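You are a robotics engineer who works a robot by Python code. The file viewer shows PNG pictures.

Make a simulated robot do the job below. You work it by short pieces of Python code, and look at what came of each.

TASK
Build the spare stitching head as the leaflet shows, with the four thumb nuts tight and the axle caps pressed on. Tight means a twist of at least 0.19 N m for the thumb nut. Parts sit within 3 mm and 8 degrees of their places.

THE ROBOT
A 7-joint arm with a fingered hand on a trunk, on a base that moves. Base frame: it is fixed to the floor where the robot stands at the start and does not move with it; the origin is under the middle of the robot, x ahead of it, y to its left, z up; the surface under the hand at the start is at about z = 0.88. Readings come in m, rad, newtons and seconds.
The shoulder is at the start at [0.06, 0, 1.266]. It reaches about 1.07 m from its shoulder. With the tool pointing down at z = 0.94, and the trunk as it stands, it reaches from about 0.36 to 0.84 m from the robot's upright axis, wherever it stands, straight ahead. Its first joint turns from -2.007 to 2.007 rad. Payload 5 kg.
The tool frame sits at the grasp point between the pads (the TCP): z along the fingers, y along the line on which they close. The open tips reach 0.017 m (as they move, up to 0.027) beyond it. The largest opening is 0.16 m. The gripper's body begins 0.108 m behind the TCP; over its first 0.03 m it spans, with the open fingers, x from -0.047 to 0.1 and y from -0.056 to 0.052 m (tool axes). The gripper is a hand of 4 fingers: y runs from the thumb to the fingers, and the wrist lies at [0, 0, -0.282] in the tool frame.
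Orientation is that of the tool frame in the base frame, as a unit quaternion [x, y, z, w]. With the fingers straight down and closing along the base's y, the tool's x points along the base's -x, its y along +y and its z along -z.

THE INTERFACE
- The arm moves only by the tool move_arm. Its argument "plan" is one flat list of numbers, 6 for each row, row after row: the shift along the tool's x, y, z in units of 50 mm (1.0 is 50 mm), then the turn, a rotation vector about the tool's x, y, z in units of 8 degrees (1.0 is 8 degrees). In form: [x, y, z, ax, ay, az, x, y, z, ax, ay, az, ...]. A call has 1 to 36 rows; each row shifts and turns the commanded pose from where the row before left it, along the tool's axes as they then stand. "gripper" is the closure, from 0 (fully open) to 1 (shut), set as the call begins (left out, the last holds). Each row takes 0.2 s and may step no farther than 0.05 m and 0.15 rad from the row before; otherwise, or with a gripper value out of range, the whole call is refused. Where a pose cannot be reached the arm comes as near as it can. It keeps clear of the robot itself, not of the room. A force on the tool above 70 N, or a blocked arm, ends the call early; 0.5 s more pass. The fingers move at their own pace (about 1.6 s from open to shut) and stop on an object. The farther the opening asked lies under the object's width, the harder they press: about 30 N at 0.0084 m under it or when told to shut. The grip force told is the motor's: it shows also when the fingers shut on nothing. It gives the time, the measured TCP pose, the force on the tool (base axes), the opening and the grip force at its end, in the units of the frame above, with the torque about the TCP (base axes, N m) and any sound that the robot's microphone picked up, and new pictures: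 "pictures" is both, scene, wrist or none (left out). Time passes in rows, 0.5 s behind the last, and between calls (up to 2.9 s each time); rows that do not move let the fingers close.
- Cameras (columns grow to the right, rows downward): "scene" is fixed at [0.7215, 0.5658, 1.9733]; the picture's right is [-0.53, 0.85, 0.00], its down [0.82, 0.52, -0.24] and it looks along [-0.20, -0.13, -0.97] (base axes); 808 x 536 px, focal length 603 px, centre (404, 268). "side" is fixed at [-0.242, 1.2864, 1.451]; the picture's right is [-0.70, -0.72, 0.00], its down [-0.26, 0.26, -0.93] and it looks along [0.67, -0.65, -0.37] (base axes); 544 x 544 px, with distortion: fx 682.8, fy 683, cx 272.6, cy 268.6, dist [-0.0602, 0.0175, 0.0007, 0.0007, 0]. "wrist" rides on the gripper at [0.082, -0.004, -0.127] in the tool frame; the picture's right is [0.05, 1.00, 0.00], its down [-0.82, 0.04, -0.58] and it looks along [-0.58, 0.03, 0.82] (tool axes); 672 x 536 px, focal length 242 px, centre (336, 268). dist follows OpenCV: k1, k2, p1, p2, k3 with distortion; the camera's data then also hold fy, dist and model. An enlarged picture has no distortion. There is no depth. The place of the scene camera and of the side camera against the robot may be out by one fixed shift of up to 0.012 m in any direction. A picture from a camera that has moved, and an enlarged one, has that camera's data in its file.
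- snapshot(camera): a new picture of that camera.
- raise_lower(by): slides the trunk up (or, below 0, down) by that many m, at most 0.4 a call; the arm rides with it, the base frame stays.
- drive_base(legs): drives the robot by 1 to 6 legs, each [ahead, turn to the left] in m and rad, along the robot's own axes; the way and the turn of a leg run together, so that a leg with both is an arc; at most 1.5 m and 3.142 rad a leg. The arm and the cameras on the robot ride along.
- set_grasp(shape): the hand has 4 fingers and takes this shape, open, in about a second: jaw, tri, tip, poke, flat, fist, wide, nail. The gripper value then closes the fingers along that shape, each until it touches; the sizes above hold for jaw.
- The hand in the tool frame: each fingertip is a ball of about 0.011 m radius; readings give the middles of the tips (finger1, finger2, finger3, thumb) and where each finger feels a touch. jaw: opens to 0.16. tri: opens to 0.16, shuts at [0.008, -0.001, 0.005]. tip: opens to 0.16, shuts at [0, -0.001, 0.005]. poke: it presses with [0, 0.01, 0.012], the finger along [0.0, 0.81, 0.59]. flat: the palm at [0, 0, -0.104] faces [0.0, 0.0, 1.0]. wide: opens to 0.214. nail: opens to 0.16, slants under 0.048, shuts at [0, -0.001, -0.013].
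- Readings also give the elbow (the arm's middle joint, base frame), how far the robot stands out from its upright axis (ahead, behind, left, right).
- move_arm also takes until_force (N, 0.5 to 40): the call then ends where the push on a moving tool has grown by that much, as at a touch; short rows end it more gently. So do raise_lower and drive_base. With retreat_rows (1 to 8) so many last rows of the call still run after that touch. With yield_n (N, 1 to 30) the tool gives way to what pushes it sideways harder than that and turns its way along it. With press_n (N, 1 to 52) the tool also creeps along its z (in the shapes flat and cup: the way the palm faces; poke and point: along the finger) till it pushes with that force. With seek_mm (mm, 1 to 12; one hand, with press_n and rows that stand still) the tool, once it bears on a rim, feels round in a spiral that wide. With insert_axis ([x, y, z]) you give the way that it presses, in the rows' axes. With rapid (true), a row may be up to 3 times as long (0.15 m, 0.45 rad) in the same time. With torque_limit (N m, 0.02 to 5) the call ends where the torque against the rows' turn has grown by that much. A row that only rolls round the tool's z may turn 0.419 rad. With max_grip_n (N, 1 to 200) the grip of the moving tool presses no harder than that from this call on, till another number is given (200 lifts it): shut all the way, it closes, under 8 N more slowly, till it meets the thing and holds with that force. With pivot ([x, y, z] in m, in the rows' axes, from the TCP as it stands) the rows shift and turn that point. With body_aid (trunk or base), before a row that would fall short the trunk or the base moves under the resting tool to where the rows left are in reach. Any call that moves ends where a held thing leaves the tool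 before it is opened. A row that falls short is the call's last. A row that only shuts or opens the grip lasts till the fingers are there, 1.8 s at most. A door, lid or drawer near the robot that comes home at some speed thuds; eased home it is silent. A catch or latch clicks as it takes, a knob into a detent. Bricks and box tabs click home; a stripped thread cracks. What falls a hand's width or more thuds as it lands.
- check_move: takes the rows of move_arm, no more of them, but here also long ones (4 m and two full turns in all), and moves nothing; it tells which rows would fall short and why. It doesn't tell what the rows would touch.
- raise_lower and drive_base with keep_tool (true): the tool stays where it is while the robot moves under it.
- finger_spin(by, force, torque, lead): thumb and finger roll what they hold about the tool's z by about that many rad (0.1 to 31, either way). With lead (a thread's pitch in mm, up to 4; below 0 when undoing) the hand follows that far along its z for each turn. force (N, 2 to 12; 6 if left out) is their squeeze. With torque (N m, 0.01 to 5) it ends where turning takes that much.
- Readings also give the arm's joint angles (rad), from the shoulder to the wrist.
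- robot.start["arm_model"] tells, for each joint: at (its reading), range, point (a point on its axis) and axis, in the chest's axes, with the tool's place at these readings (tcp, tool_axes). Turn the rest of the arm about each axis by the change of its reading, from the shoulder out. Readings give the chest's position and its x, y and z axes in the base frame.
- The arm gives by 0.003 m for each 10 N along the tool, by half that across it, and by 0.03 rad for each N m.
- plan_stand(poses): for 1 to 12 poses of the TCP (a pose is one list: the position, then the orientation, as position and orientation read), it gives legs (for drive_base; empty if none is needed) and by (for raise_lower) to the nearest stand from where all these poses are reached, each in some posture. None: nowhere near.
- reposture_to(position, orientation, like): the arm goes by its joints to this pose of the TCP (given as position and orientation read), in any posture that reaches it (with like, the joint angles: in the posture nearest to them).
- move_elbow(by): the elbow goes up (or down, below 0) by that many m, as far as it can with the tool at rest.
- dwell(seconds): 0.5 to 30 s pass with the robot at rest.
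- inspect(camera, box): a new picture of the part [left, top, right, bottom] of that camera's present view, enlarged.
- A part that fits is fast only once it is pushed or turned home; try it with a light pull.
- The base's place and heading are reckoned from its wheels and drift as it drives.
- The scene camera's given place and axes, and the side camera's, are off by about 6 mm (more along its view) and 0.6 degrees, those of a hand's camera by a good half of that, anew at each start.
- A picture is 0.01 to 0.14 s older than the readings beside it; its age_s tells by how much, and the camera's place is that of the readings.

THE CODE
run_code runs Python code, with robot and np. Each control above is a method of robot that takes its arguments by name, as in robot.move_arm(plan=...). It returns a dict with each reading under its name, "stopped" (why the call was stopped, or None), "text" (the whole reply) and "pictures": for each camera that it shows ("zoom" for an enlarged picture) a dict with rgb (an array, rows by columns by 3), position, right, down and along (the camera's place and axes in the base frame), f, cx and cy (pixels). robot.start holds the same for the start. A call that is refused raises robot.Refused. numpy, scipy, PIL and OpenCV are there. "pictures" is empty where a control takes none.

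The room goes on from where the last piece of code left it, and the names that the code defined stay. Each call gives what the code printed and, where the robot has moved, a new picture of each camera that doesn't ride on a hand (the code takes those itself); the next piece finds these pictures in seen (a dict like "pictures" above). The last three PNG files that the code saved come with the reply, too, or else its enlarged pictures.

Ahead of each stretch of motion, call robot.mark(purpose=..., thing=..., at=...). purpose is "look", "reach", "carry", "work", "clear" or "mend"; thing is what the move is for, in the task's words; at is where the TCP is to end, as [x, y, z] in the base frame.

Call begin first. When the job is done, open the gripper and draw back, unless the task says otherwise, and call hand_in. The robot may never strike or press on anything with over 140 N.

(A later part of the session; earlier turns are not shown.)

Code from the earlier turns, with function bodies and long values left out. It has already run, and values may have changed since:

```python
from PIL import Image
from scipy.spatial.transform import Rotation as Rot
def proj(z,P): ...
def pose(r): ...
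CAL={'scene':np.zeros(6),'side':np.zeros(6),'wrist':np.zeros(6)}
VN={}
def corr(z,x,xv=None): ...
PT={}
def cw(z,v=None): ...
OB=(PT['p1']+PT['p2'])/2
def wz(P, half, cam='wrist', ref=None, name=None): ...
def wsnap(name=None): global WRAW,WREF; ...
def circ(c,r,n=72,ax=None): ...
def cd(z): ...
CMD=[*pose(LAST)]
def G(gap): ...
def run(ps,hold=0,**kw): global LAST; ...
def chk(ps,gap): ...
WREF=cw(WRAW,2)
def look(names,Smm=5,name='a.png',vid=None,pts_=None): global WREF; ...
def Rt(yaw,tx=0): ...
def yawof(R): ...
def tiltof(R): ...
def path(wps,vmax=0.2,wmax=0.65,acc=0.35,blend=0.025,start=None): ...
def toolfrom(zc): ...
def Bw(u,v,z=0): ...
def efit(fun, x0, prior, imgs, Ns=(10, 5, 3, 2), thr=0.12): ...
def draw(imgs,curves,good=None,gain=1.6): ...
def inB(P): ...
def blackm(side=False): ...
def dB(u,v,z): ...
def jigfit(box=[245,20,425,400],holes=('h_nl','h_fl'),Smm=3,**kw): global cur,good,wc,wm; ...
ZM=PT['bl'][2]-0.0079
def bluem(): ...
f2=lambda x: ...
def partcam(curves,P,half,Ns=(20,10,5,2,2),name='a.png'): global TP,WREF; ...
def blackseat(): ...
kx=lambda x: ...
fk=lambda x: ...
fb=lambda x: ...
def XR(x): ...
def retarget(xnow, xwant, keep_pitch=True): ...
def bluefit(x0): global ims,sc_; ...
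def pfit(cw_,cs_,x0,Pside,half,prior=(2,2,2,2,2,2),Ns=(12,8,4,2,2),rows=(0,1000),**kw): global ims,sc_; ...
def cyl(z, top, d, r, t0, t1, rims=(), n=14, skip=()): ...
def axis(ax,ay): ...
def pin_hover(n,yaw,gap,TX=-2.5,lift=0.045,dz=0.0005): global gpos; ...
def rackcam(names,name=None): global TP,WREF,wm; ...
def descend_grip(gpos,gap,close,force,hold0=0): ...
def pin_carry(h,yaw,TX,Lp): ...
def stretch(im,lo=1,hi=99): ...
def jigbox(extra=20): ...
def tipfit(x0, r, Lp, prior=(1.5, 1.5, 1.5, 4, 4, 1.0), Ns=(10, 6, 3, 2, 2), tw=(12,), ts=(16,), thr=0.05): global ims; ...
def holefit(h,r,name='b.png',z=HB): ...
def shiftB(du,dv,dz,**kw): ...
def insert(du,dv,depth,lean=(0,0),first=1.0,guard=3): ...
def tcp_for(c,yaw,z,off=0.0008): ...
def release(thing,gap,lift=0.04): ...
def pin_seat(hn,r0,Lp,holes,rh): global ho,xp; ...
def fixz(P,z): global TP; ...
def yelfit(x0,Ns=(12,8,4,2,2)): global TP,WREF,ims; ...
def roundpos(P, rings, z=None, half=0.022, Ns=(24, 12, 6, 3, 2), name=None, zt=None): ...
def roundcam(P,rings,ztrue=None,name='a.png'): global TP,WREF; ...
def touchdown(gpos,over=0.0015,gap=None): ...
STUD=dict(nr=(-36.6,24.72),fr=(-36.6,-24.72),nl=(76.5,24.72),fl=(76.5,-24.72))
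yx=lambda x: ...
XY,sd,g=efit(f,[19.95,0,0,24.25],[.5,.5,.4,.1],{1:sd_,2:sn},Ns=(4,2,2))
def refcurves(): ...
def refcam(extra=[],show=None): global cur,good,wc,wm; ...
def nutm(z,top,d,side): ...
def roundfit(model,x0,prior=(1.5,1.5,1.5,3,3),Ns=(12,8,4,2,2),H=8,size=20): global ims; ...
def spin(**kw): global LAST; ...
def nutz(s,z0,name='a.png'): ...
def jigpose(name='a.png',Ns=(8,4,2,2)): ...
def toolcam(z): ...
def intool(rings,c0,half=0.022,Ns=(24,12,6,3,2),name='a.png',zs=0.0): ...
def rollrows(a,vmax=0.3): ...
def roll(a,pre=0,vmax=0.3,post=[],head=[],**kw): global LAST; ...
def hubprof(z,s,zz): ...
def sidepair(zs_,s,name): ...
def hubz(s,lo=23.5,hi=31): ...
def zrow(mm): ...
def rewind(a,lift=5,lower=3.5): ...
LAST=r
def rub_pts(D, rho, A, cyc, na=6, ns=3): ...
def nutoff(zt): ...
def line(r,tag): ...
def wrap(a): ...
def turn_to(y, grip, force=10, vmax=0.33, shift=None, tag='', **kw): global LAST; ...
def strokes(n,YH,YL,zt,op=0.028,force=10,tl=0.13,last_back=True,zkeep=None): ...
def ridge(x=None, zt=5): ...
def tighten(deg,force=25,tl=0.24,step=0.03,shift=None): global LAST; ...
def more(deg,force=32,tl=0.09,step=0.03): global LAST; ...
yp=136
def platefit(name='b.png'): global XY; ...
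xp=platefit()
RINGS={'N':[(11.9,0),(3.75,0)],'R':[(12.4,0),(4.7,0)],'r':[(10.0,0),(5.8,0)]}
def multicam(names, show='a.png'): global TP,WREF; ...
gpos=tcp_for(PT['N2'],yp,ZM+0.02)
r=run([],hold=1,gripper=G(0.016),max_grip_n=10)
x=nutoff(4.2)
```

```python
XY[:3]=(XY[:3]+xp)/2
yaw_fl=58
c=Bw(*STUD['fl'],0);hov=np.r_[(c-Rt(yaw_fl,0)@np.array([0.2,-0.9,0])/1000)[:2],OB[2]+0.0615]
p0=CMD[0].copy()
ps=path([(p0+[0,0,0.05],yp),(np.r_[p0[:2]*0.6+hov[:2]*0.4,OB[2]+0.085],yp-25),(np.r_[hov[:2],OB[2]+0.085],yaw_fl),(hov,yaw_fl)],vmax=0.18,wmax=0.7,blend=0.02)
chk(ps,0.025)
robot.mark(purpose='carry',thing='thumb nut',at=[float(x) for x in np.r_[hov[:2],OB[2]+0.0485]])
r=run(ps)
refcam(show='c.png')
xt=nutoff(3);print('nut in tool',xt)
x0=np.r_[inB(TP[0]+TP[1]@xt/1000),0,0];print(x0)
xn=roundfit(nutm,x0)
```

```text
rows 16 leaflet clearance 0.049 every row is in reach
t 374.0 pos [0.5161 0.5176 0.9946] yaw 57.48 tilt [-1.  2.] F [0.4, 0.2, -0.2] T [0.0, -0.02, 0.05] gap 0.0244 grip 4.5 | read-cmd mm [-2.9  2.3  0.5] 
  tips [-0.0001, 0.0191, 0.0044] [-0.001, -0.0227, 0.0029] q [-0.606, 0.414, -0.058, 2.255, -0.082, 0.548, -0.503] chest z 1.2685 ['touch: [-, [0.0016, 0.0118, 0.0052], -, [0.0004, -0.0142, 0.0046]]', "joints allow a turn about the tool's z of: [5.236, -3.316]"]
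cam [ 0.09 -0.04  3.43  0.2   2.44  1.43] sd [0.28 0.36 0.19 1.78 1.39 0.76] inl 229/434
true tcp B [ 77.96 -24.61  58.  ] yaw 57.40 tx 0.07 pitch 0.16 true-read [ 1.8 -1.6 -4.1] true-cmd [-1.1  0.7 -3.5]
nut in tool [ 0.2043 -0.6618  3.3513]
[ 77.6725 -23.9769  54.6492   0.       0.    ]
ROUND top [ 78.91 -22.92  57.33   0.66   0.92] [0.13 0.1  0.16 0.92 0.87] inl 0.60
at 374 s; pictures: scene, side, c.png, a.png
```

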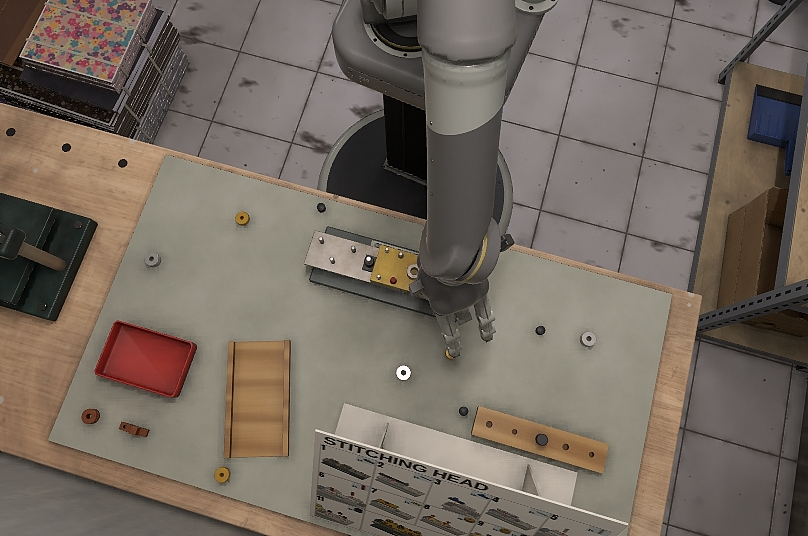

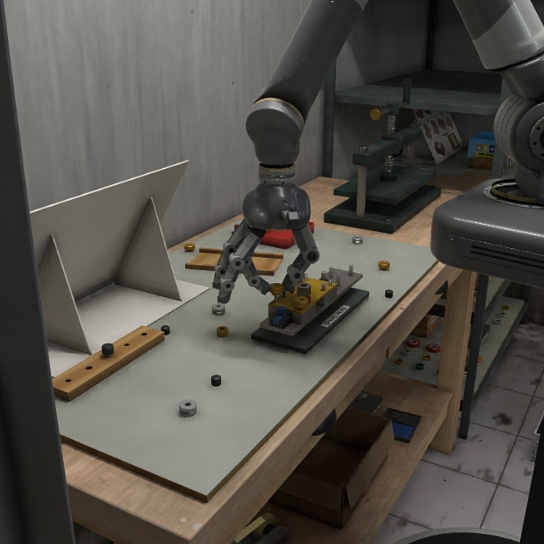

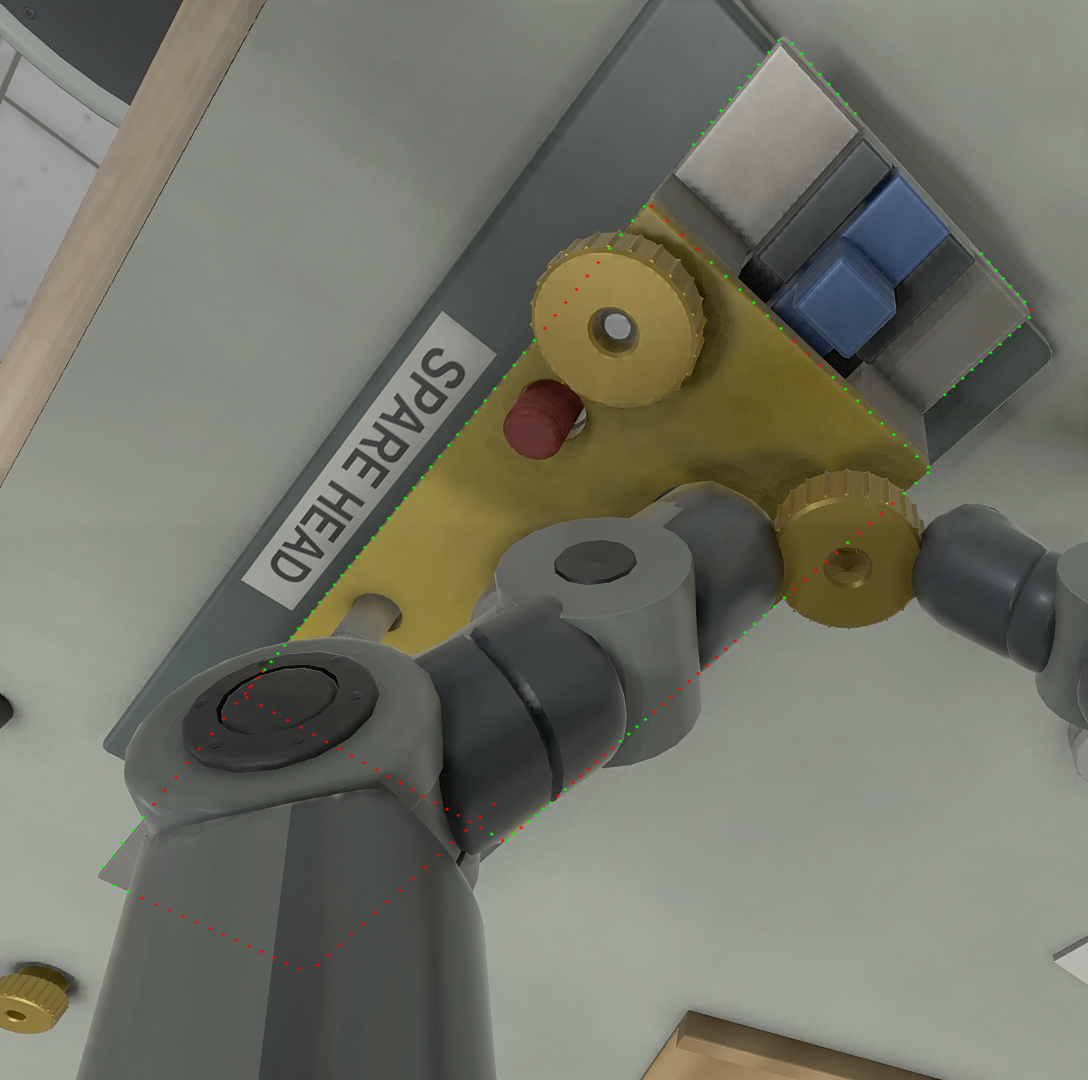

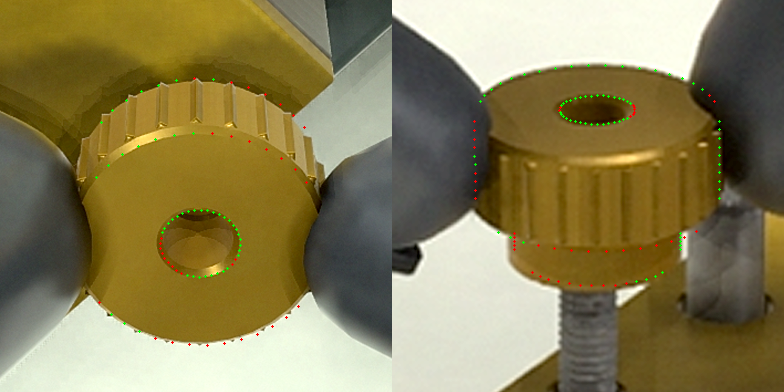

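```python
def studside(s,zt=37.6,zb=26):
    # sideways offset (mm) of a bare stud against the model, in the side camera
    z=cd(wz(Bw(*STUD[s],35),0.012,'side'));rt=np.array(z['right']).copy();rt[2]=0;rt/=np.linalg.norm(rt)
    f=lambda x:[(0,c) for c in cyl(z,Bw(*STUD[s],zt)+rt*x[0]/1000,axis(0,0),x[1],2,zt-zb,[],12)]
    x,sd,g=efit(f,[0,2.9],[1,.3],{0:z},Ns=(5,3,2,2),thr=0.04);print('stud',s,x.round(2),'inl %.2f'%g.mean());return x[0],rt
for s in('fl','nr','fr'): studside(s,33 if s=='fl' else 37.6,26)
nutz('nl',40.06,name='b.png')
ex=[circ(Bw(*STUD['nl'],40.06),0.0119,120),circ(Bw(*STUD['nl'],40.06),0.00375,60)]
refcam(extra=ex,show='c.png')
z=cw(wz(Bw(*STUD['nl'],40),0.022),'now')
f=lambda x:[(0,proj(z,circ(Bw(STUD['nl'][0]+x[0],STUD['nl'][1]+x[1],40.06),r_/1000*(1+x[2]/100),60))) for r_ in(11.9,3.75)]
x,sd,g=efit(f,[0,0,0],[2,2,2],{0:z},Ns=(10,6,3,2),thr=0.05);print('nl seen by wrist',x.round(2),g.mean())
xn=roundfit(nutm,xn)
```

```text
stud fl [-0.35  2.9 ] inl 0.96
stud nr [0.57 2.84] inl 0.79
stud fr [0.04 2.91] inl 0.88
nut nl top z 40.19 side 0.84 inl 0.56
cam [ 0.11 -0.54  3.21  0.49  0.33  0.51] sd [0.24 0.25 0.16 1.38 1.19 0.93] inl 313/614
true tcp B [ 78.55 -24.51  57.91] yaw 57.43 tx -0.06 pitch 0.14 true-read [ 1.5 -1.  -4.1] true-cmd [-1.4  1.3 -3.6]
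nl seen by wrist [-0.17 -0.17 -0.25] 0.6416666666666667
ROUND top [ 79.61 -22.69  57.62   0.21   1.16] [0.13 0.09 0.16 0.86 0.6 ] inl 0.56
at 374 s; pictures: b.png, c.png, a.png
```

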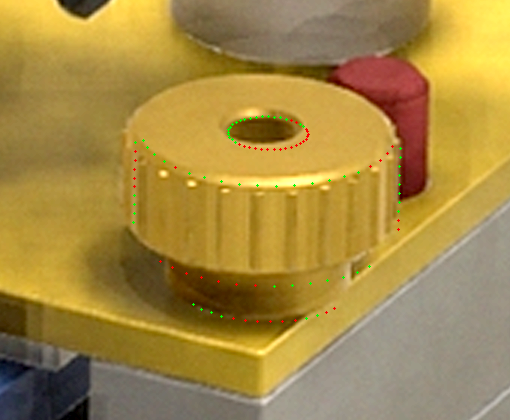

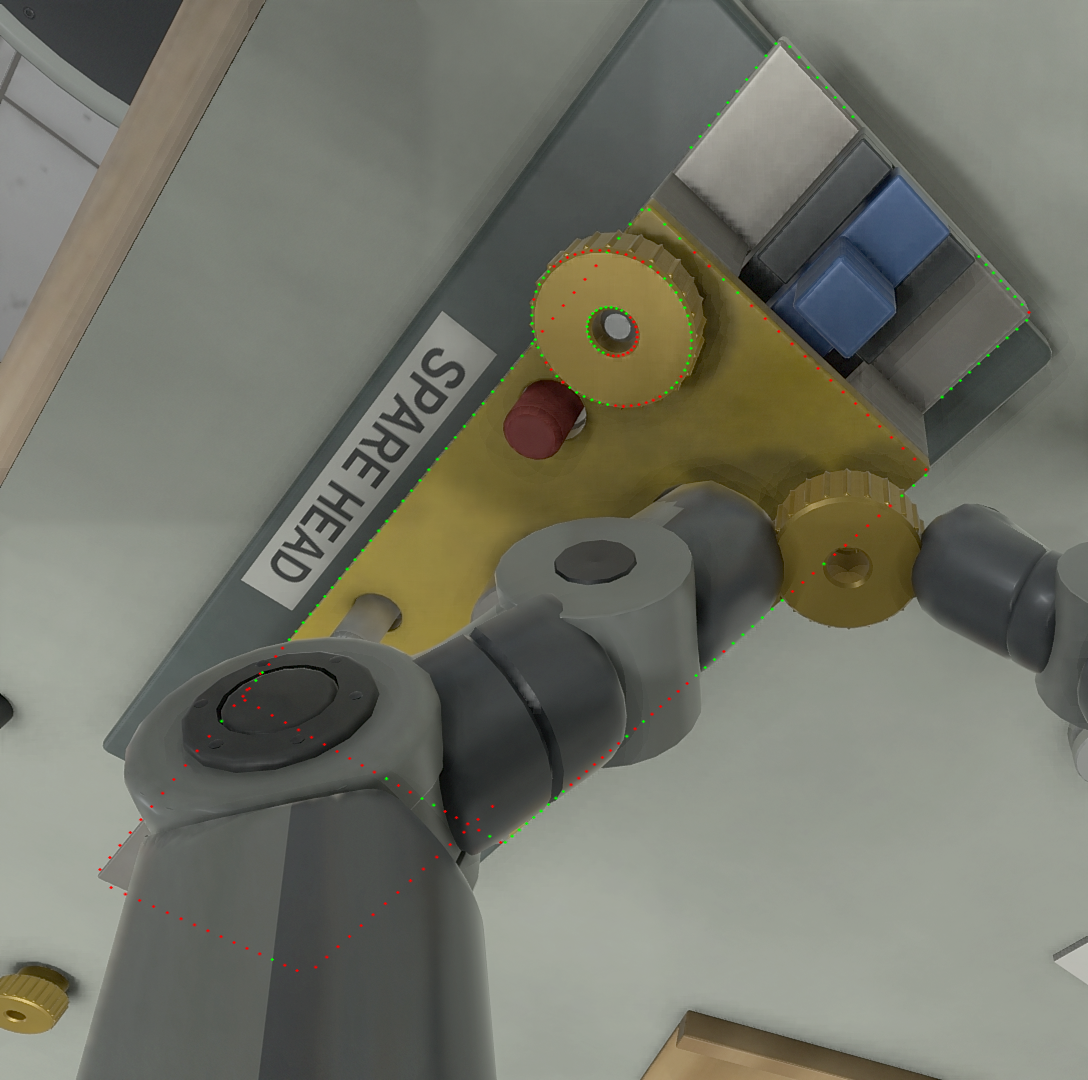

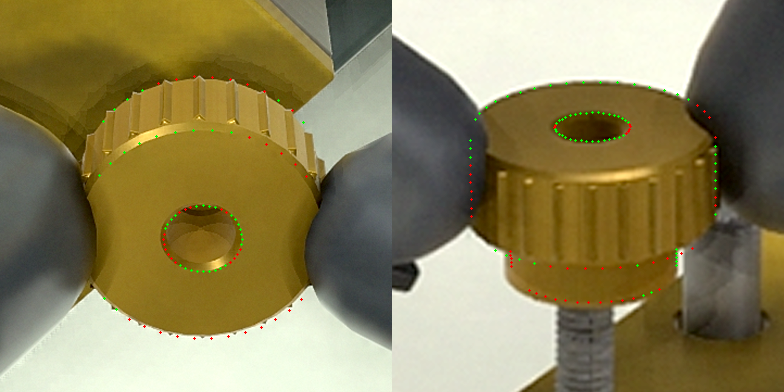

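```python
def dBv(du,dv,dz): return Bw(du,dv,dz)-Bw(0,0,0)
def lower_on(du,dv,first,total,f=2,n=8):
    p0=CMD[0].copy();R=CMD[1].copy()
    ps=[(p0+dBv(du*t,dv*t,-first*t*t),R) for t in(0.5,0.85,1.0)]+[(p0+dBv(du,dv,-first-(total-first)*k/n),R) for k in range(1,n+1)]
    z0=pose(LAST)[0][2];r=run(ps,until_force=f);print('went down %.1f'%((z0-pose(r)[0][2])*1000));return r
robot.mark(purpose='carry',thing='thumb nut',at=[float(x) for x in CMD[0]+dBv(-2.5,-1.9,-11.5)])
r=lower_on(-2.5,-1.9,1.0,13.0)
xt=nutoff(3);print('nut in tool',xt)
nutz('fl',45.5,name='b.png')
z=hubz('fl');Image.fromarray(stretch(z['rgb'])).save('a.png');wsnap('w.png')
```

```text
t 376.8 pos [0.5191 0.5156 0.9828] yaw 57.48 tilt [1. 4.] F [-0.8, 0.5, -1.8] T [0.0, -0.01, 0.0] gap 0.0229 grip 4.6 | read-cmd mm [-2.4  2.2  1.7] 
  tips [0.0003, 0.0201, 0.0066] [-0.0001, -0.0241, 0.0042] q [-0.593, 0.442, -0.052, 2.253, -0.072, 0.517, -0.504] chest z 1.2685 ['touch: [-, [0.0025, 0.0118, 0.0062], -, [0.0006, -0.0129, 0.0048]]', "joints allow a turn about the tool's z of: [5.236, -3.316]", "stopped in row 11: the force on the tool changed by as much as was asked; the commanded pose now lies on the row's line, as far along as the tool got"]
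STOPPED: stopped in row 11: the force on the tool changed by as much as was asked; the commanded pose now lies on the row's line, as far along as the tool got
went down 11.8
nut in tool [ 0.8502 -0.9922  3.3478]
nut fl top z 45.14 side -0.30 inl 0.77
hub edges [(24.0, 0.44), (27.1, 0.36), (29.1, 0.94), (33.4, 0.5)]
at 377 s; pictures: scene, side, b.png, a.png, w.png
```

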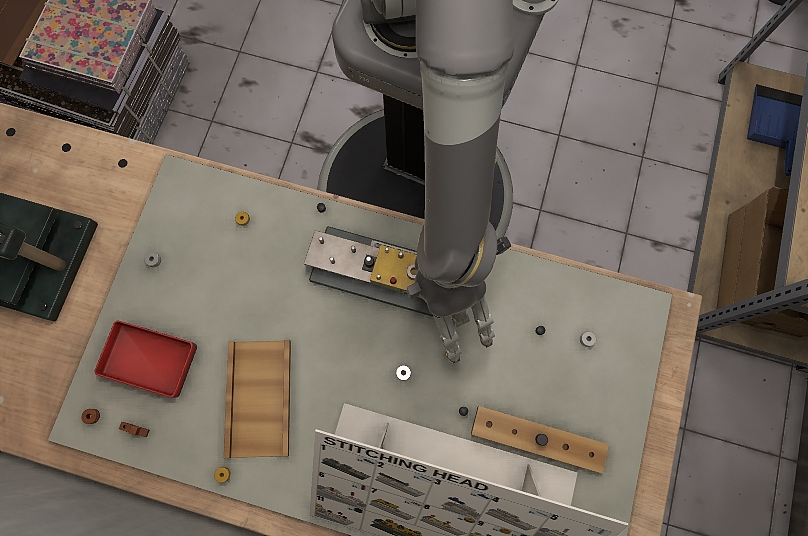

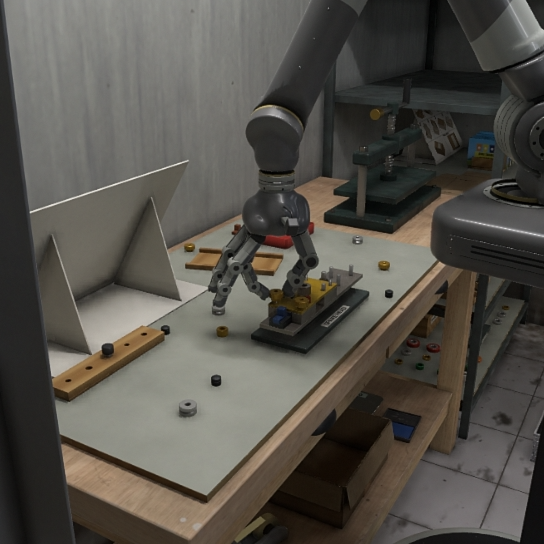

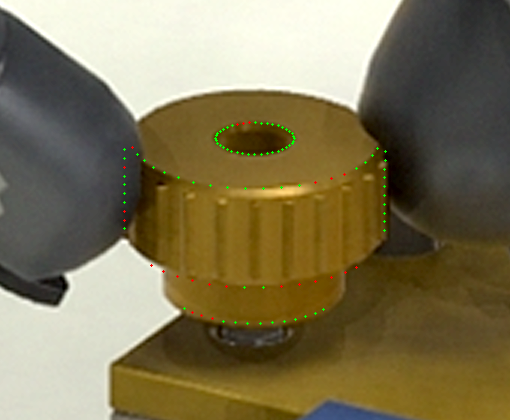

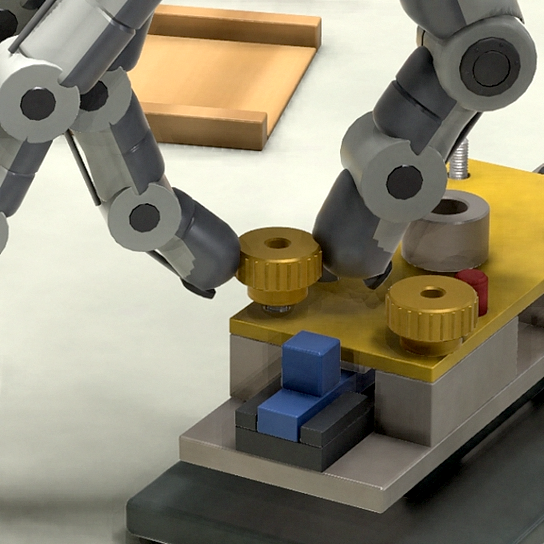

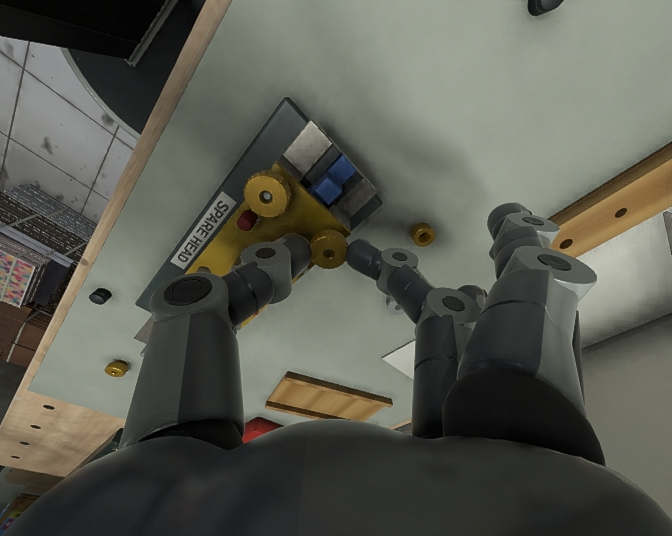

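```python
robot.mark(purpose='work',thing='thumb nut',at=[float(x) for x in CMD[0]])
def turn_to(y,grip,force=10,vmax=0.33,shift=None,tag='',pre=1,**kw):
    global LAST
    a=np.radians(wrap(yawof(pose(LAST)[1])-y));rows=rollrows(a,vmax);head=[0.0]*6*pre
    if shift is not None and shift[2]<0 and pre: head[2]=shift[2]/50;shift=[shift[0],shift[1],0]
    if shift is not None and np.any(shift):
        k=np.radians(8)*rows[-1]
        if abs(k)>0.14: rows[-7]+=rows[-1]-np.sign(k);rows[-1]=float(np.sign(k))
        s=Rot.from_euler('z',np.radians(8)*rows[-1]).apply(shift);rows[-6:-3]=[float(x/50) for x in s]   # shift is given in the end pose's axes
    r=robot.move_arm(plan=head+rows,gripper=G(grip),max_grip_n=force,**kw);LAST=r;line(r,tag)
    CMD[0]=pose(r)[0];CMD[1]=Rt(yawof(pose(r)[1]),0)
    return r
r=turn_to(-5,0.018,pre=0,torque_limit=0.13,tag='turn');print(r['touch'],nutoff(3.5))
if not r['stopped']:
    r=turn_to(58,0.0275,shift=[0,0,-1.0],tag='back');print(nutoff(4.5))
if not r['stopped']:
    r=turn_to(-27,0.018,torque_limit=0.13,tag='turn');print(r['touch'],nutoff(4.5))
nutz('fl',45,name='b.png')
z=hubz('fl');Image.fromarray(stretch(z['rgb'])).save('a.png');wsnap('w.png')
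```

```text
turn t 378.5 yaw -5.6 F [-2.0, -2.8, -1.9] T [-0.03, -0.03, 0.03] gap 0.0207 grip 8.6 q [-0.83  0.46 -0.32  2.25  0.18  0.55  0.36] 
[None, [0.0007, 0.011, 0.0061], None, [-0.0013, -0.0126, 0.0045]] [ 0.7787 -1.5067  4.3357]
back t 380.4 yaw 58.6 F [-0.5, -0.4, 0.2] T [-0.04, -0.05, 0.02] gap 0.0276 grip 0.0 q [-0.56  0.44 -0.02  2.26 -0.1   0.52 -0.5 ] 
[ 1.8907 -1.0879  5.2477]
turn t 382.9 yaw -27.2 F [-4.4, -2.9, 0.2] T [-0.01, 0.04, 0.0] gap 0.0199 grip 6.1 q [-0.92  0.47 -0.42  2.26  0.28  0.56  0.64] 
[None, [-0.0001, 0.0106, 0.0058], None, [-0.001, -0.0133, 0.0065]] [ 0.8139 -1.277   5.1036]
nut fl top z 44.56 side -0.81 inl 0.50
hub edges [(23.7, 0.18), (25.0, 0.2), (26.2, 0.2), (27.2, 0.4), (28.3, 0.51), (30.1, 0.34), (31.3, 0.29), (32.4, 0.31), (33.9, 0.21), (35.2, 0.2)]
at 383 s; pictures: scene, side, b.png, a.png, w.png
```

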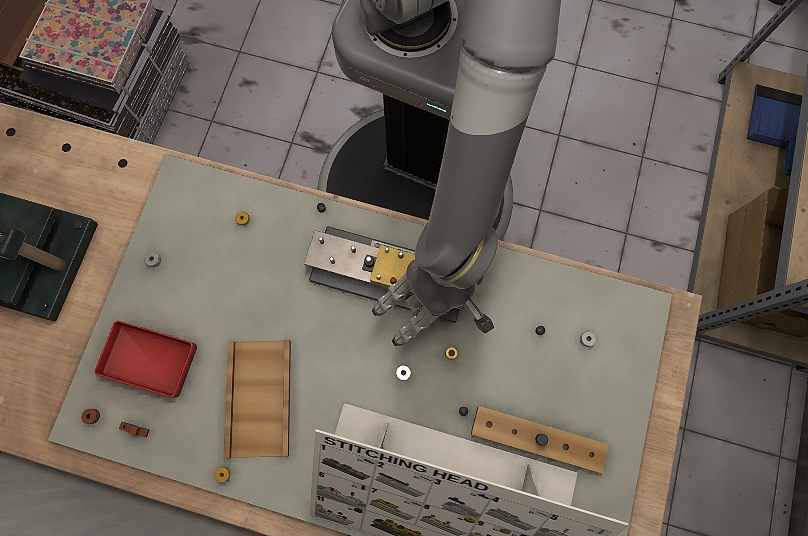

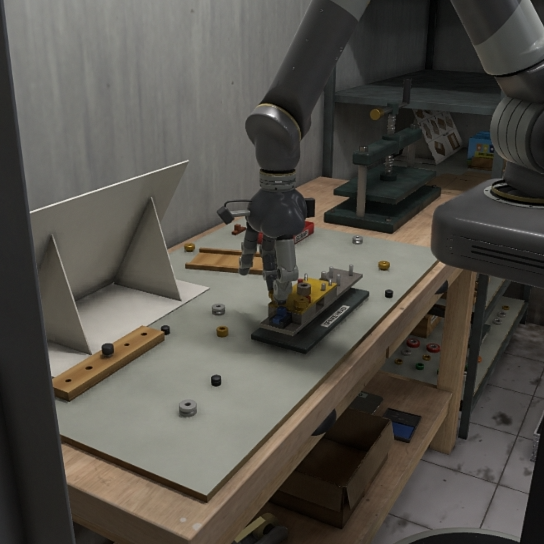

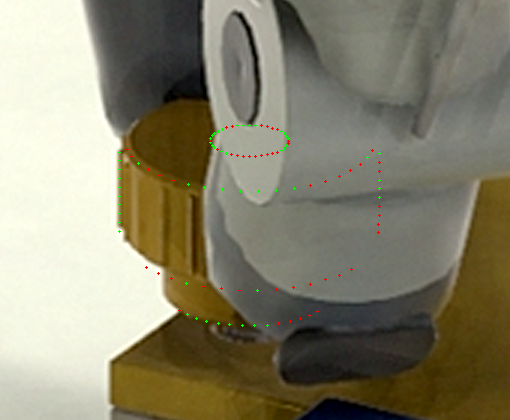

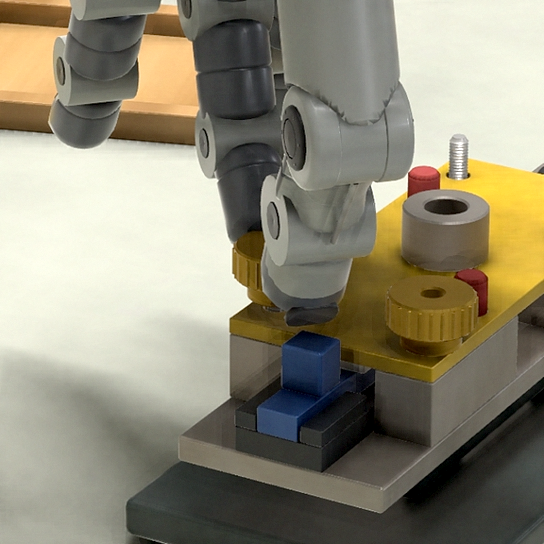

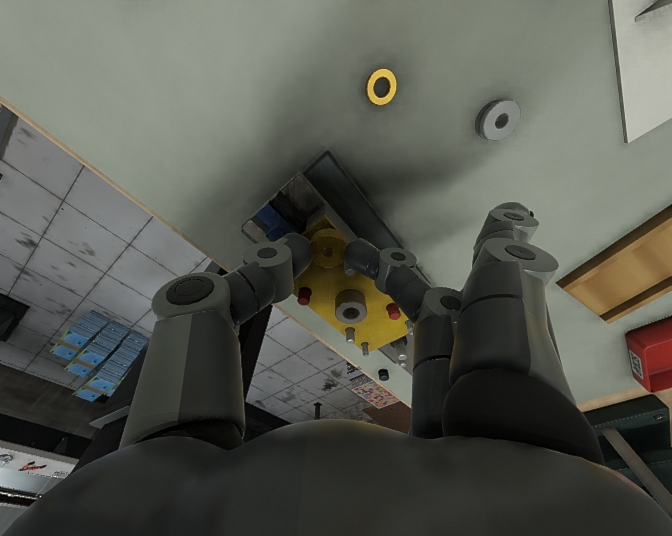

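```python
def strokes(n,YH,YL,zt,tgt=(0.5,-0.6),op=0.0275,force=10,tl=0.13,sh=None,zmax=None,start_back=True,ztrack=None):
    # n times: back (open) to YH, then turn (pinched) to YL; the hand camera keeps the nut centred
    tot=0;ex=np.zeros(2)
    for k in range(n):
        if k or start_back:
            r=turn_to(YH,op,force=force,shift=sh,tag='back')
            if r['stopped']: return False
        x=nutoff(zt);zt=0.5*zt+0.5*x[2];e=x[:2]-tgt;ex=0.5*ex+0.5*e;print('   nut',x.round(2))
        if np.hypot(*e)>2.5: print('off centre');return False
        sh=np.zeros(3)
        if np.hypot(*ex)>0.55: sh[:2]=ex;ex=np.zeros(2)
        if ztrack is not None and zt>ztrack+0.6: sh[2]=0.6;zt-=0.6
        y0=yawof(pose(LAST)[1])
        r=turn_to(YL,0.018,force=force,torque_limit=tl,tag='turn');tot+=wrap(y0-yawof(pose(r)[1]))
        if r['stopped'] or r['ft_torque'][2]>0.10 or np.linalg.norm(r['ft_force'])>9: print('stop; total',tot,r.get('touch'));return False
    print('total',tot);return True
robot.mark(purpose='work',thing='thumb nut',at=[float(x) for x in CMD[0]])
ok=strokes(9,59,-28,5.2,sh=[1.2,-0.5,0])
nutz('fl',42.5,name='b.png')
z=hubz('fl');Image.fromarray(stretch(z['rgb'])).save('a.png');wsnap('w.png');print(LAST.get('touch'),nutoff(7))
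```

```text
back t 386.2 yaw 59.4 F [-0.8, -0.2, 0.0] T [-0.01, 0.01, 0.0] gap 0.0267 grip 0.0 q [-0.57  0.44 -0.02  2.26 -0.11  0.52 -0.5 ] 
   nut [0.56 0.01 5.65]
turn t 388.6 yaw -28.4 F [-0.9, -1.0, -0.9] T [0.01, 0.0, 0.01] gap 0.0206 grip 9.0 q [-0.92  0.47 -0.42  2.26  0.29  0.56  0.65] 
back t 391.1 yaw 59.4 F [0.0, 0.3, -0.5] T [0.0, -0.01, 0.02] gap 0.0276 grip 0.2 q [-0.57  0.44 -0.02  2.26 -0.1   0.51 -0.5 ] 
   nut [ 0.7  -1.09  5.68]
turn t 393.6 yaw -28.2 F [0.6, -0.7, 1.2] T [0.03, 0.0, 0.01] gap 0.0217 grip 9.6 q [-0.92  0.47 -0.41  2.26  0.28  0.56  0.66] 
back t 396.1 yaw 59.0 F [-1.6, -0.4, -0.3] T [-0.04, 0.0, 0.01] gap 0.0264 grip 0.1 q [-0.56  0.44 -0.02  2.25 -0.11  0.52 -0.5 ] 
   nut [ 0.48 -0.67  5.14]
turn t 398.4 yaw -27.9 F [-1.4, -1.7, 0.6] T [-0.04, 0.02, 0.02] gap 0.0218 grip 10.7 q [-0.92  0.47 -0.41  2.25  0.27  0.56  0.65] 
back t 400.9 yaw 59.0 F [0.4, 0.2, 0.4] T [-0.01, -0.02, -0.01] gap 0.0293 grip 0.0 q [-0.56  0.44 -0.01  2.26 -0.1   0.51 -0.5 ] 
   nut [ 0.55 -0.39  5.99]
turn t 403.4 yaw -28.0 F [-0.2, -0.8, 0.2] T [-0.05, -0.02, 0.02] gap 0.0222 grip 10.5 q [-0.92  0.47 -0.42  2.26  0.27  0.56  0.66] 
back t 405.9 yaw 58.8 F [-0.1, 0.9, -0.5] T [-0.02, -0.02, 0.01] gap 0.0287 grip 0.0 q [-0.56  0.44 -0.02  2.26 -0.11  0.52 -0.49] 
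   nut [ 1.08 -0.37  5.77]
turn t 408.4 yaw -28.2 F [-1.0, -0.5, 0.7] T [0.01, -0.01, 0.04] gap 0.0217 grip 10.0 q [-0.92  0.47 -0.42  2.26  0.28  0.55  0.66] 
back t 410.9 yaw 59.1 F [0.8, -0.2, -0.4] T [0.03, -0.04, -0.01] gap 0.0277 grip 0.1 q [-0.56  0.44 -0.01  2.26 -0.11  0.52 -0.5 ] 
   nut [ 0.92 -0.6   6.29]
turn t 413.2 yaw -28.2 F [0.0, -0.9, 1.4] T [0.0, 0.03, 0.03] gap 0.0219 grip 4.7 q [-0.92  0.47 -0.42  2.26  0.26  0.56  0.67] 
back t 415.8 yaw 59.3 F [-0.1, 0.3, 0.3] T [0.02, 0.02, 0.01] gap 0.0247 grip 0.1 q [-0.56  0.44 -0.02  2.26 -0.12  0.52 -0.49] 
   nut [ 0.65 -0.42  7.53]
turn t 418.1 yaw -28.5 F [0.2, -1.1, 3.7] T [-0.05, 0.0, 0.02] gap 0.0212 grip 9.4 q [-0.92  0.47 -0.41  2.26  0.27  0.56  0.67] 
back t 420.6 yaw 59.9 F [0.8, 0.0, -0.4] T [-0.01, 0.01, -0.02] gap 0.0275 grip 0.0 q [-0.55  0.44 -0.    2.26 -0.12  0.52 -0.5 ] 
   nut [ 0.7  -0.23  6.85]
turn t 423.1 yaw -28.7 F [0.6, -1.4, 1.2] T [-0.02, 0.02, 0.05] gap 0.0208 grip 9.1 q [-0.92  0.47 -0.42  2.25  0.26  0.57  0.67] 
back t 425.6 yaw 59.9 F [0.1, -0.5, 0.3] T [0.01, 0.0, -0.01] gap 0.0284 grip 0.0 q [-0.56  0.43 -0.01  2.26 -0.11  0.52 -0.51] 
   nut [ 0.22 -0.77  7.41]
turn t 427.9 yaw -28.9 F [-0.2, -1.5, 2.2] T [-0.01, 0.0, -0.02] gap 0.0203 grip 9.7 q [-0.93  0.47 -0.42  2.26  0.27  0.56  0.68] 
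total 788.8454268838428
nut fl top z 43.82 side -0.84 inl 0.41
hub edges [(24.0, 0.3), (24.8, 0.25), (26.3, 0.3), (28.0, 0.23), (30.2, 0.51), (31.9, 0.39), (33.5, 0.41), (35.2, 0.23)]
[None, [-0.0008, 0.0113, 0.0075], None, [0.001, -0.013, 0.0087]] [ 0.1437 -1.2662  7.7714]
at 428 s; pictures: scene, side, b.png, a.png, w.png
```

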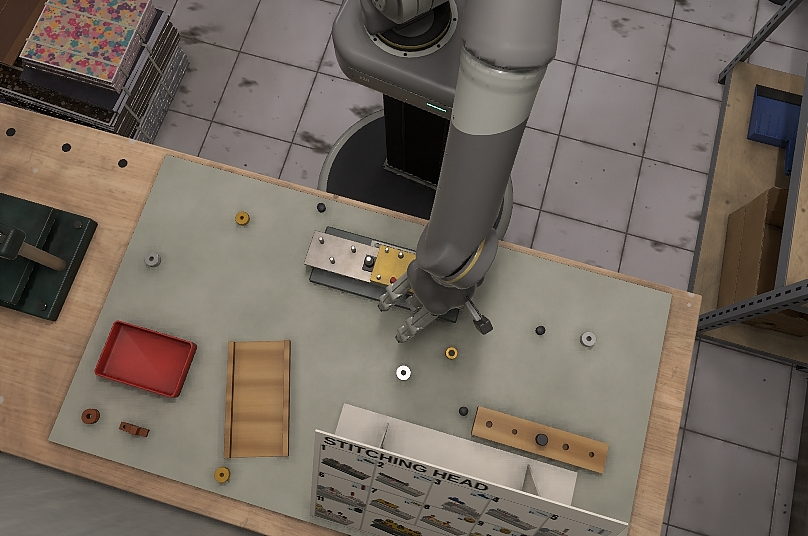

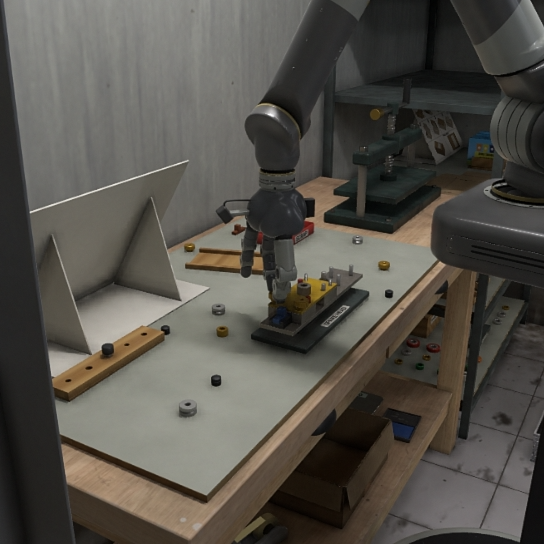

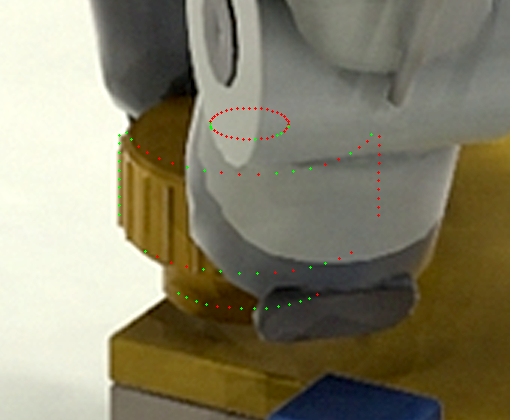

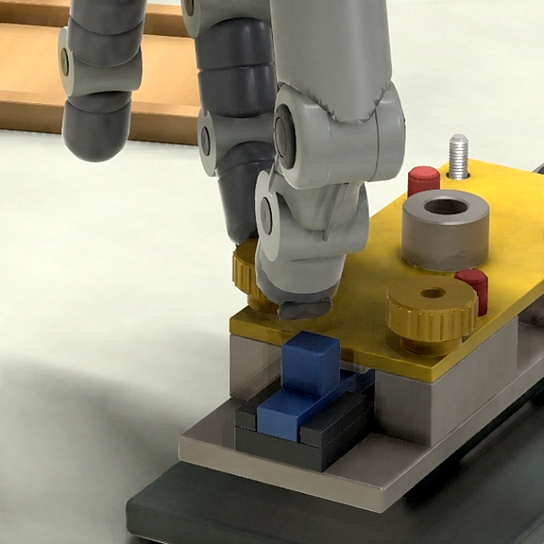

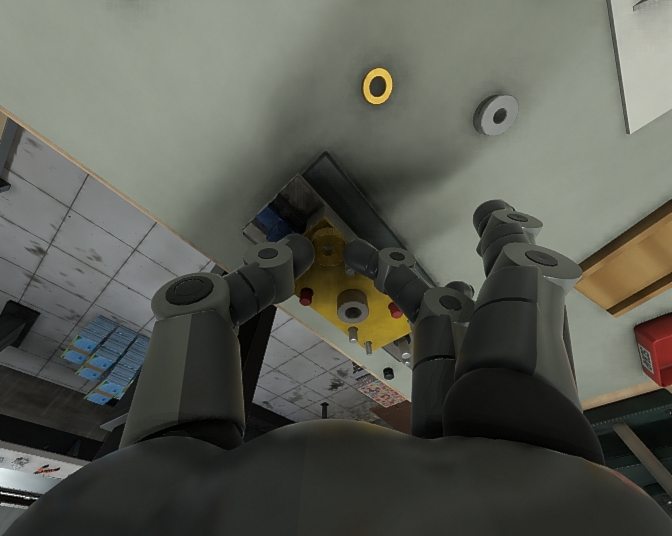

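```python
robot.mark(purpose='work',thing='thumb nut',at=[float(x) for x in CMD[0]-[0,0,0.0015]])
ok=strokes(8,58.5,-27.5,6.2,op=0.0265,sh=[0,0,1.6],tl=0.1)
z=hubz('fl');Image.fromarray(stretch(z['rgb'])).save('a.png');wsnap('w.png');print(LAST.get('touch'),nutoff(7))
```

```text
back t 430.4 yaw 59.1 F [0.1, -0.1, 1.0] T [0.01, -0.04, 0.03] gap 0.0275 grip 0.1 q [-0.56  0.44 -0.01  2.26 -0.11  0.51 -0.49] 
   nut [ 0.65 -0.28  6.14]
turn t 432.9 yaw -28.2 F [-1.4, -2.5, 0.9] T [-0.03, 0.04, 0.04] gap 0.0214 grip 10.2 q [-0.92  0.48 -0.41  2.25  0.28  0.56  0.66] 
back t 435.2 yaw 59.0 F [-0.4, -0.3, -0.8] T [0.0, -0.01, 0.0] gap 0.0280 grip 0.0 q [-0.56  0.44 -0.01  2.26 -0.11  0.52 -0.5 ] 
   nut [ 0.34 -0.78  6.55]
turn t 437.8 yaw -27.6 F [-0.9, 0.3, 0.8] T [-0.01, 0.03, 0.02] gap 0.0229 grip 10.0 q [-0.91  0.48 -0.41  2.25  0.27  0.56  0.65] 
back t 439.9 yaw 58.7 F [0.8, 0.2, 0.6] T [0.0, -0.01, -0.01] gap 0.0257 grip 0.1 q [-0.56  0.44 -0.01  2.26 -0.11  0.51 -0.49] 
   nut [ 0.46 -0.59  6.22]
turn t 442.1 yaw -27.9 F [-1.2, -1.6, 1.4] T [-0.01, 0.03, 0.0] gap 0.0223 grip 10.2 q [-0.92  0.48 -0.41  2.25  0.27  0.56  0.66] 
back t 444.4 yaw 58.8 F [-0.1, 0.4, 0.6] T [-0.02, -0.03, 0.02] gap 0.0261 grip 0.0 q [-0.56  0.44 -0.01  2.26 -0.11  0.51 -0.49] 
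   nut [ 3.46 -1.08  3.25]
off centre
hub edges [(23.7, 0.55), (25.9, 0.3), (26.8, 0.18), (27.5, 0.21), (28.7, 0.28), (30.3, 0.69)]
None [ 0.3418 -0.9612  7.4529]
at 444 s; pictures: scene, side, a.png, w.png
```

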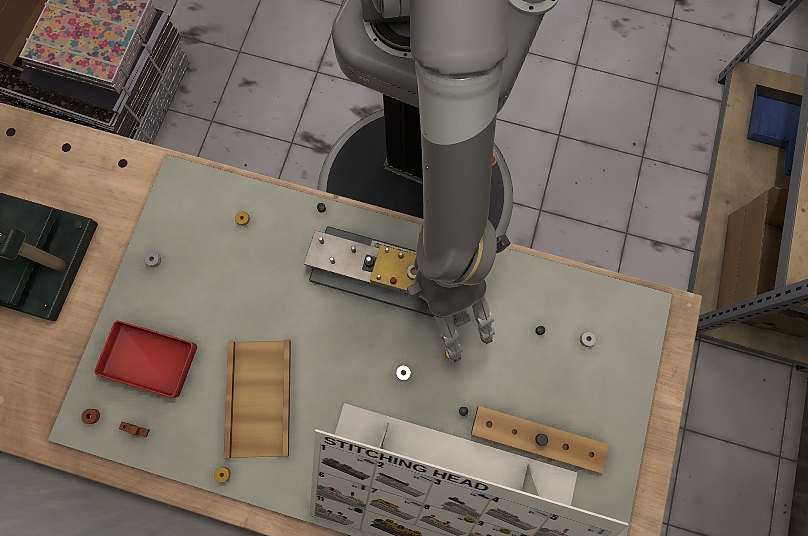

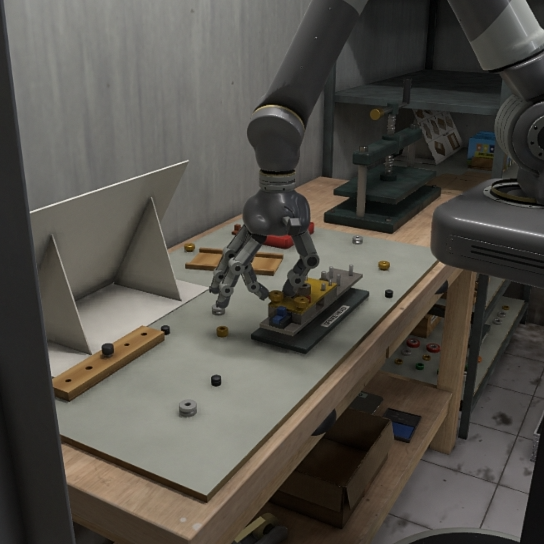

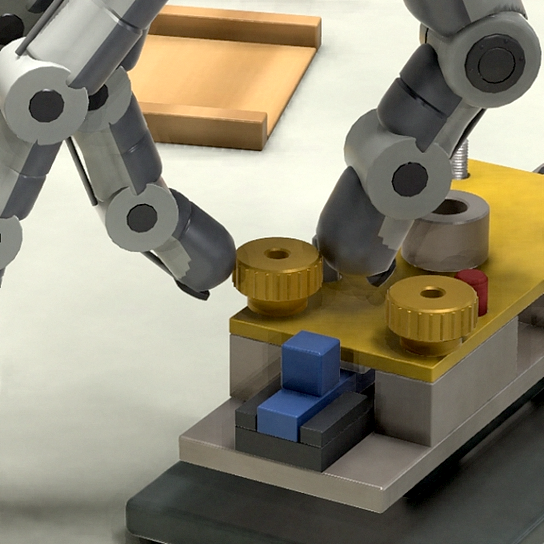

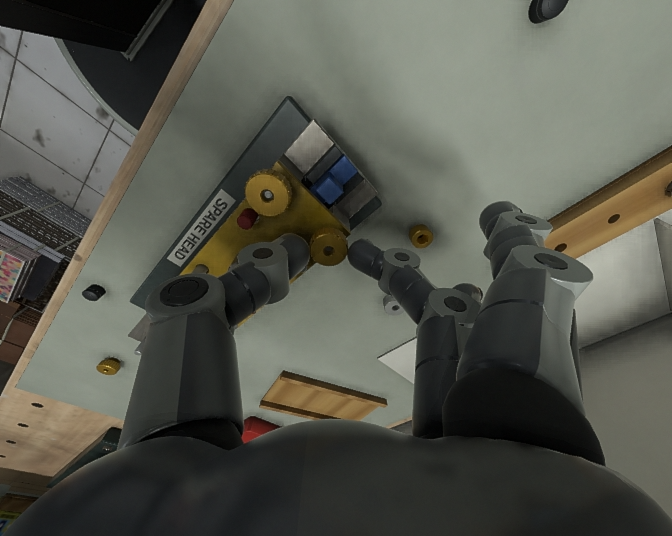

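```python
_nutoff1=nutoff
def nutoff(zt):
    x=_nutoff1(zt)
    if np.hypot(x[0]-0.3,x[1]+0.6)>1.3 or abs(x[2]-zt)>1.5: x=np.median([x,_nutoff1(zt+0.7),_nutoff1(zt-0.3)],axis=0)
    return x
robot.mark(purpose='work',thing='thumb nut',at=[float(x) for x in CMD[0]])
ok=strokes(7,58.5,-27.5,7.2,op=0.0265,tl=0.09,start_back=False)
z=hubz('fl');Image.fromarray(stretch(z['rgb'])).save('a.png');wsnap('w.png');print(LAST.get('touch'),nutoff(8))
```

```text
nut [ 0.54 -1.22  7.27]
turn t 446.6 yaw -28.2 F [0.8, -2.0, 2.4] T [-0.01, 0.02, 0.0] gap 0.0217 grip 10.3 q [-0.91  0.48 -0.41  2.25  0.27  0.56  0.66] 
back t 448.8 yaw 59.3 F [-1.0, -1.0, 0.3] T [0.02, 0.01, -0.04] gap 0.0255 grip 0.0 q [-0.55  0.44 -0.    2.26 -0.11  0.51 -0.49] 
   nut [-0.19 -0.42  6.81]
turn t 450.9 yaw -28.0 F [-0.2, -1.2, 0.8] T [-0.03, 0.01, 0.0] gap 0.0209 grip 9.8 q [-0.91  0.48 -0.4   2.26  0.27  0.56  0.66] 
back t 453.4 yaw 59.1 F [0.3, 0.1, 0.0] T [0.01, 0.03, 0.01] gap 0.0259 grip 0.1 q [-0.56  0.44 -0.01  2.25 -0.12  0.52 -0.49] 
   nut [ 1.2  -0.31  6.63]
turn t 455.9 yaw -27.8 F [-1.5, -1.9, 0.6] T [0.02, 0.06, 0.08] gap 0.0211 grip 10.0 q [-0.92  0.48 -0.41  2.26  0.28  0.56  0.65] 
back t 458.4 yaw 58.9 F [0.2, -0.1, 1.1] T [-0.02, -0.02, -0.01] gap 0.0255 grip 0.0 q [-0.56  0.44 -0.02  2.25 -0.11  0.52 -0.49] 
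   nut [ 0.21 -0.75  7.74]
turn t 460.6 yaw -27.9 F [-0.1, -0.8, 3.6] T [0.05, 0.03, 0.08] gap 0.0208 grip 9.8 q [-0.92  0.47 -0.41  2.26  0.28  0.55  0.66] 
back t 463.9 yaw 58.8 F [-0.5, -0.2, -0.8] T [0.0, 0.02, 0.01] gap 0.0273 grip 0.1 q [-0.56  0.44 -0.02  2.26 -0.11  0.52 -0.49] 
   nut [ 1.07 -0.4   6.76]
turn t 466.3 yaw -28.2 F [-0.3, 0.6, 5.0] T [0.04, -0.03, 0.06] gap 0.0199 grip 4.8 q [-0.92  0.47 -0.41  2.26  0.27  0.56  0.66] 
back t 469.8 yaw 59.0 F [0.0, -1.0, 0.1] T [-0.01, -0.02, -0.02] gap 0.0268 grip 0.1 q [-0.56  0.44 -0.02  2.26 -0.12  0.51 -0.49] 
   nut [-0.33 -0.22  7.94]
turn t 472.1 yaw -27.7 F [0.5, 0.1, 6.1] T [0.03, 0.03, 0.05] gap 0.0212 grip 5.1 q [-0.92  0.47 -0.41  2.26  0.27  0.56  0.66] 
back t 475.4 yaw 58.9 F [0.4, -0.2, 0.2] T [-0.03, 0.01, 0.02] gap 0.0277 grip 0.0 q [-0.56  0.44 -0.01  2.25 -0.11  0.52 -0.5 ] 
   nut [ 0.61 -0.35  7.63]
turn t 477.6 yaw -27.8 F [0.0, 0.4, 6.1] T [0.02, 0.06, 0.08] gap 0.0207 grip 5.3 q [-0.92  0.47 -0.41  2.26  0.27  0.56  0.66] 
total 608.417280375923
hub edges [(23.7, 0.29), (24.9, 0.35), (26.1, 0.19), (29.0, 0.78), (32.2, 0.4), (33.2, 0.44)]
[None, [-0.0007, 0.0115, 0.0093], None, [0.0005, -0.013, 0.009]] [-0.4695 -1.0612  8.6526]
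at 478 s; pictures: scene, side, a.png, w.png
```

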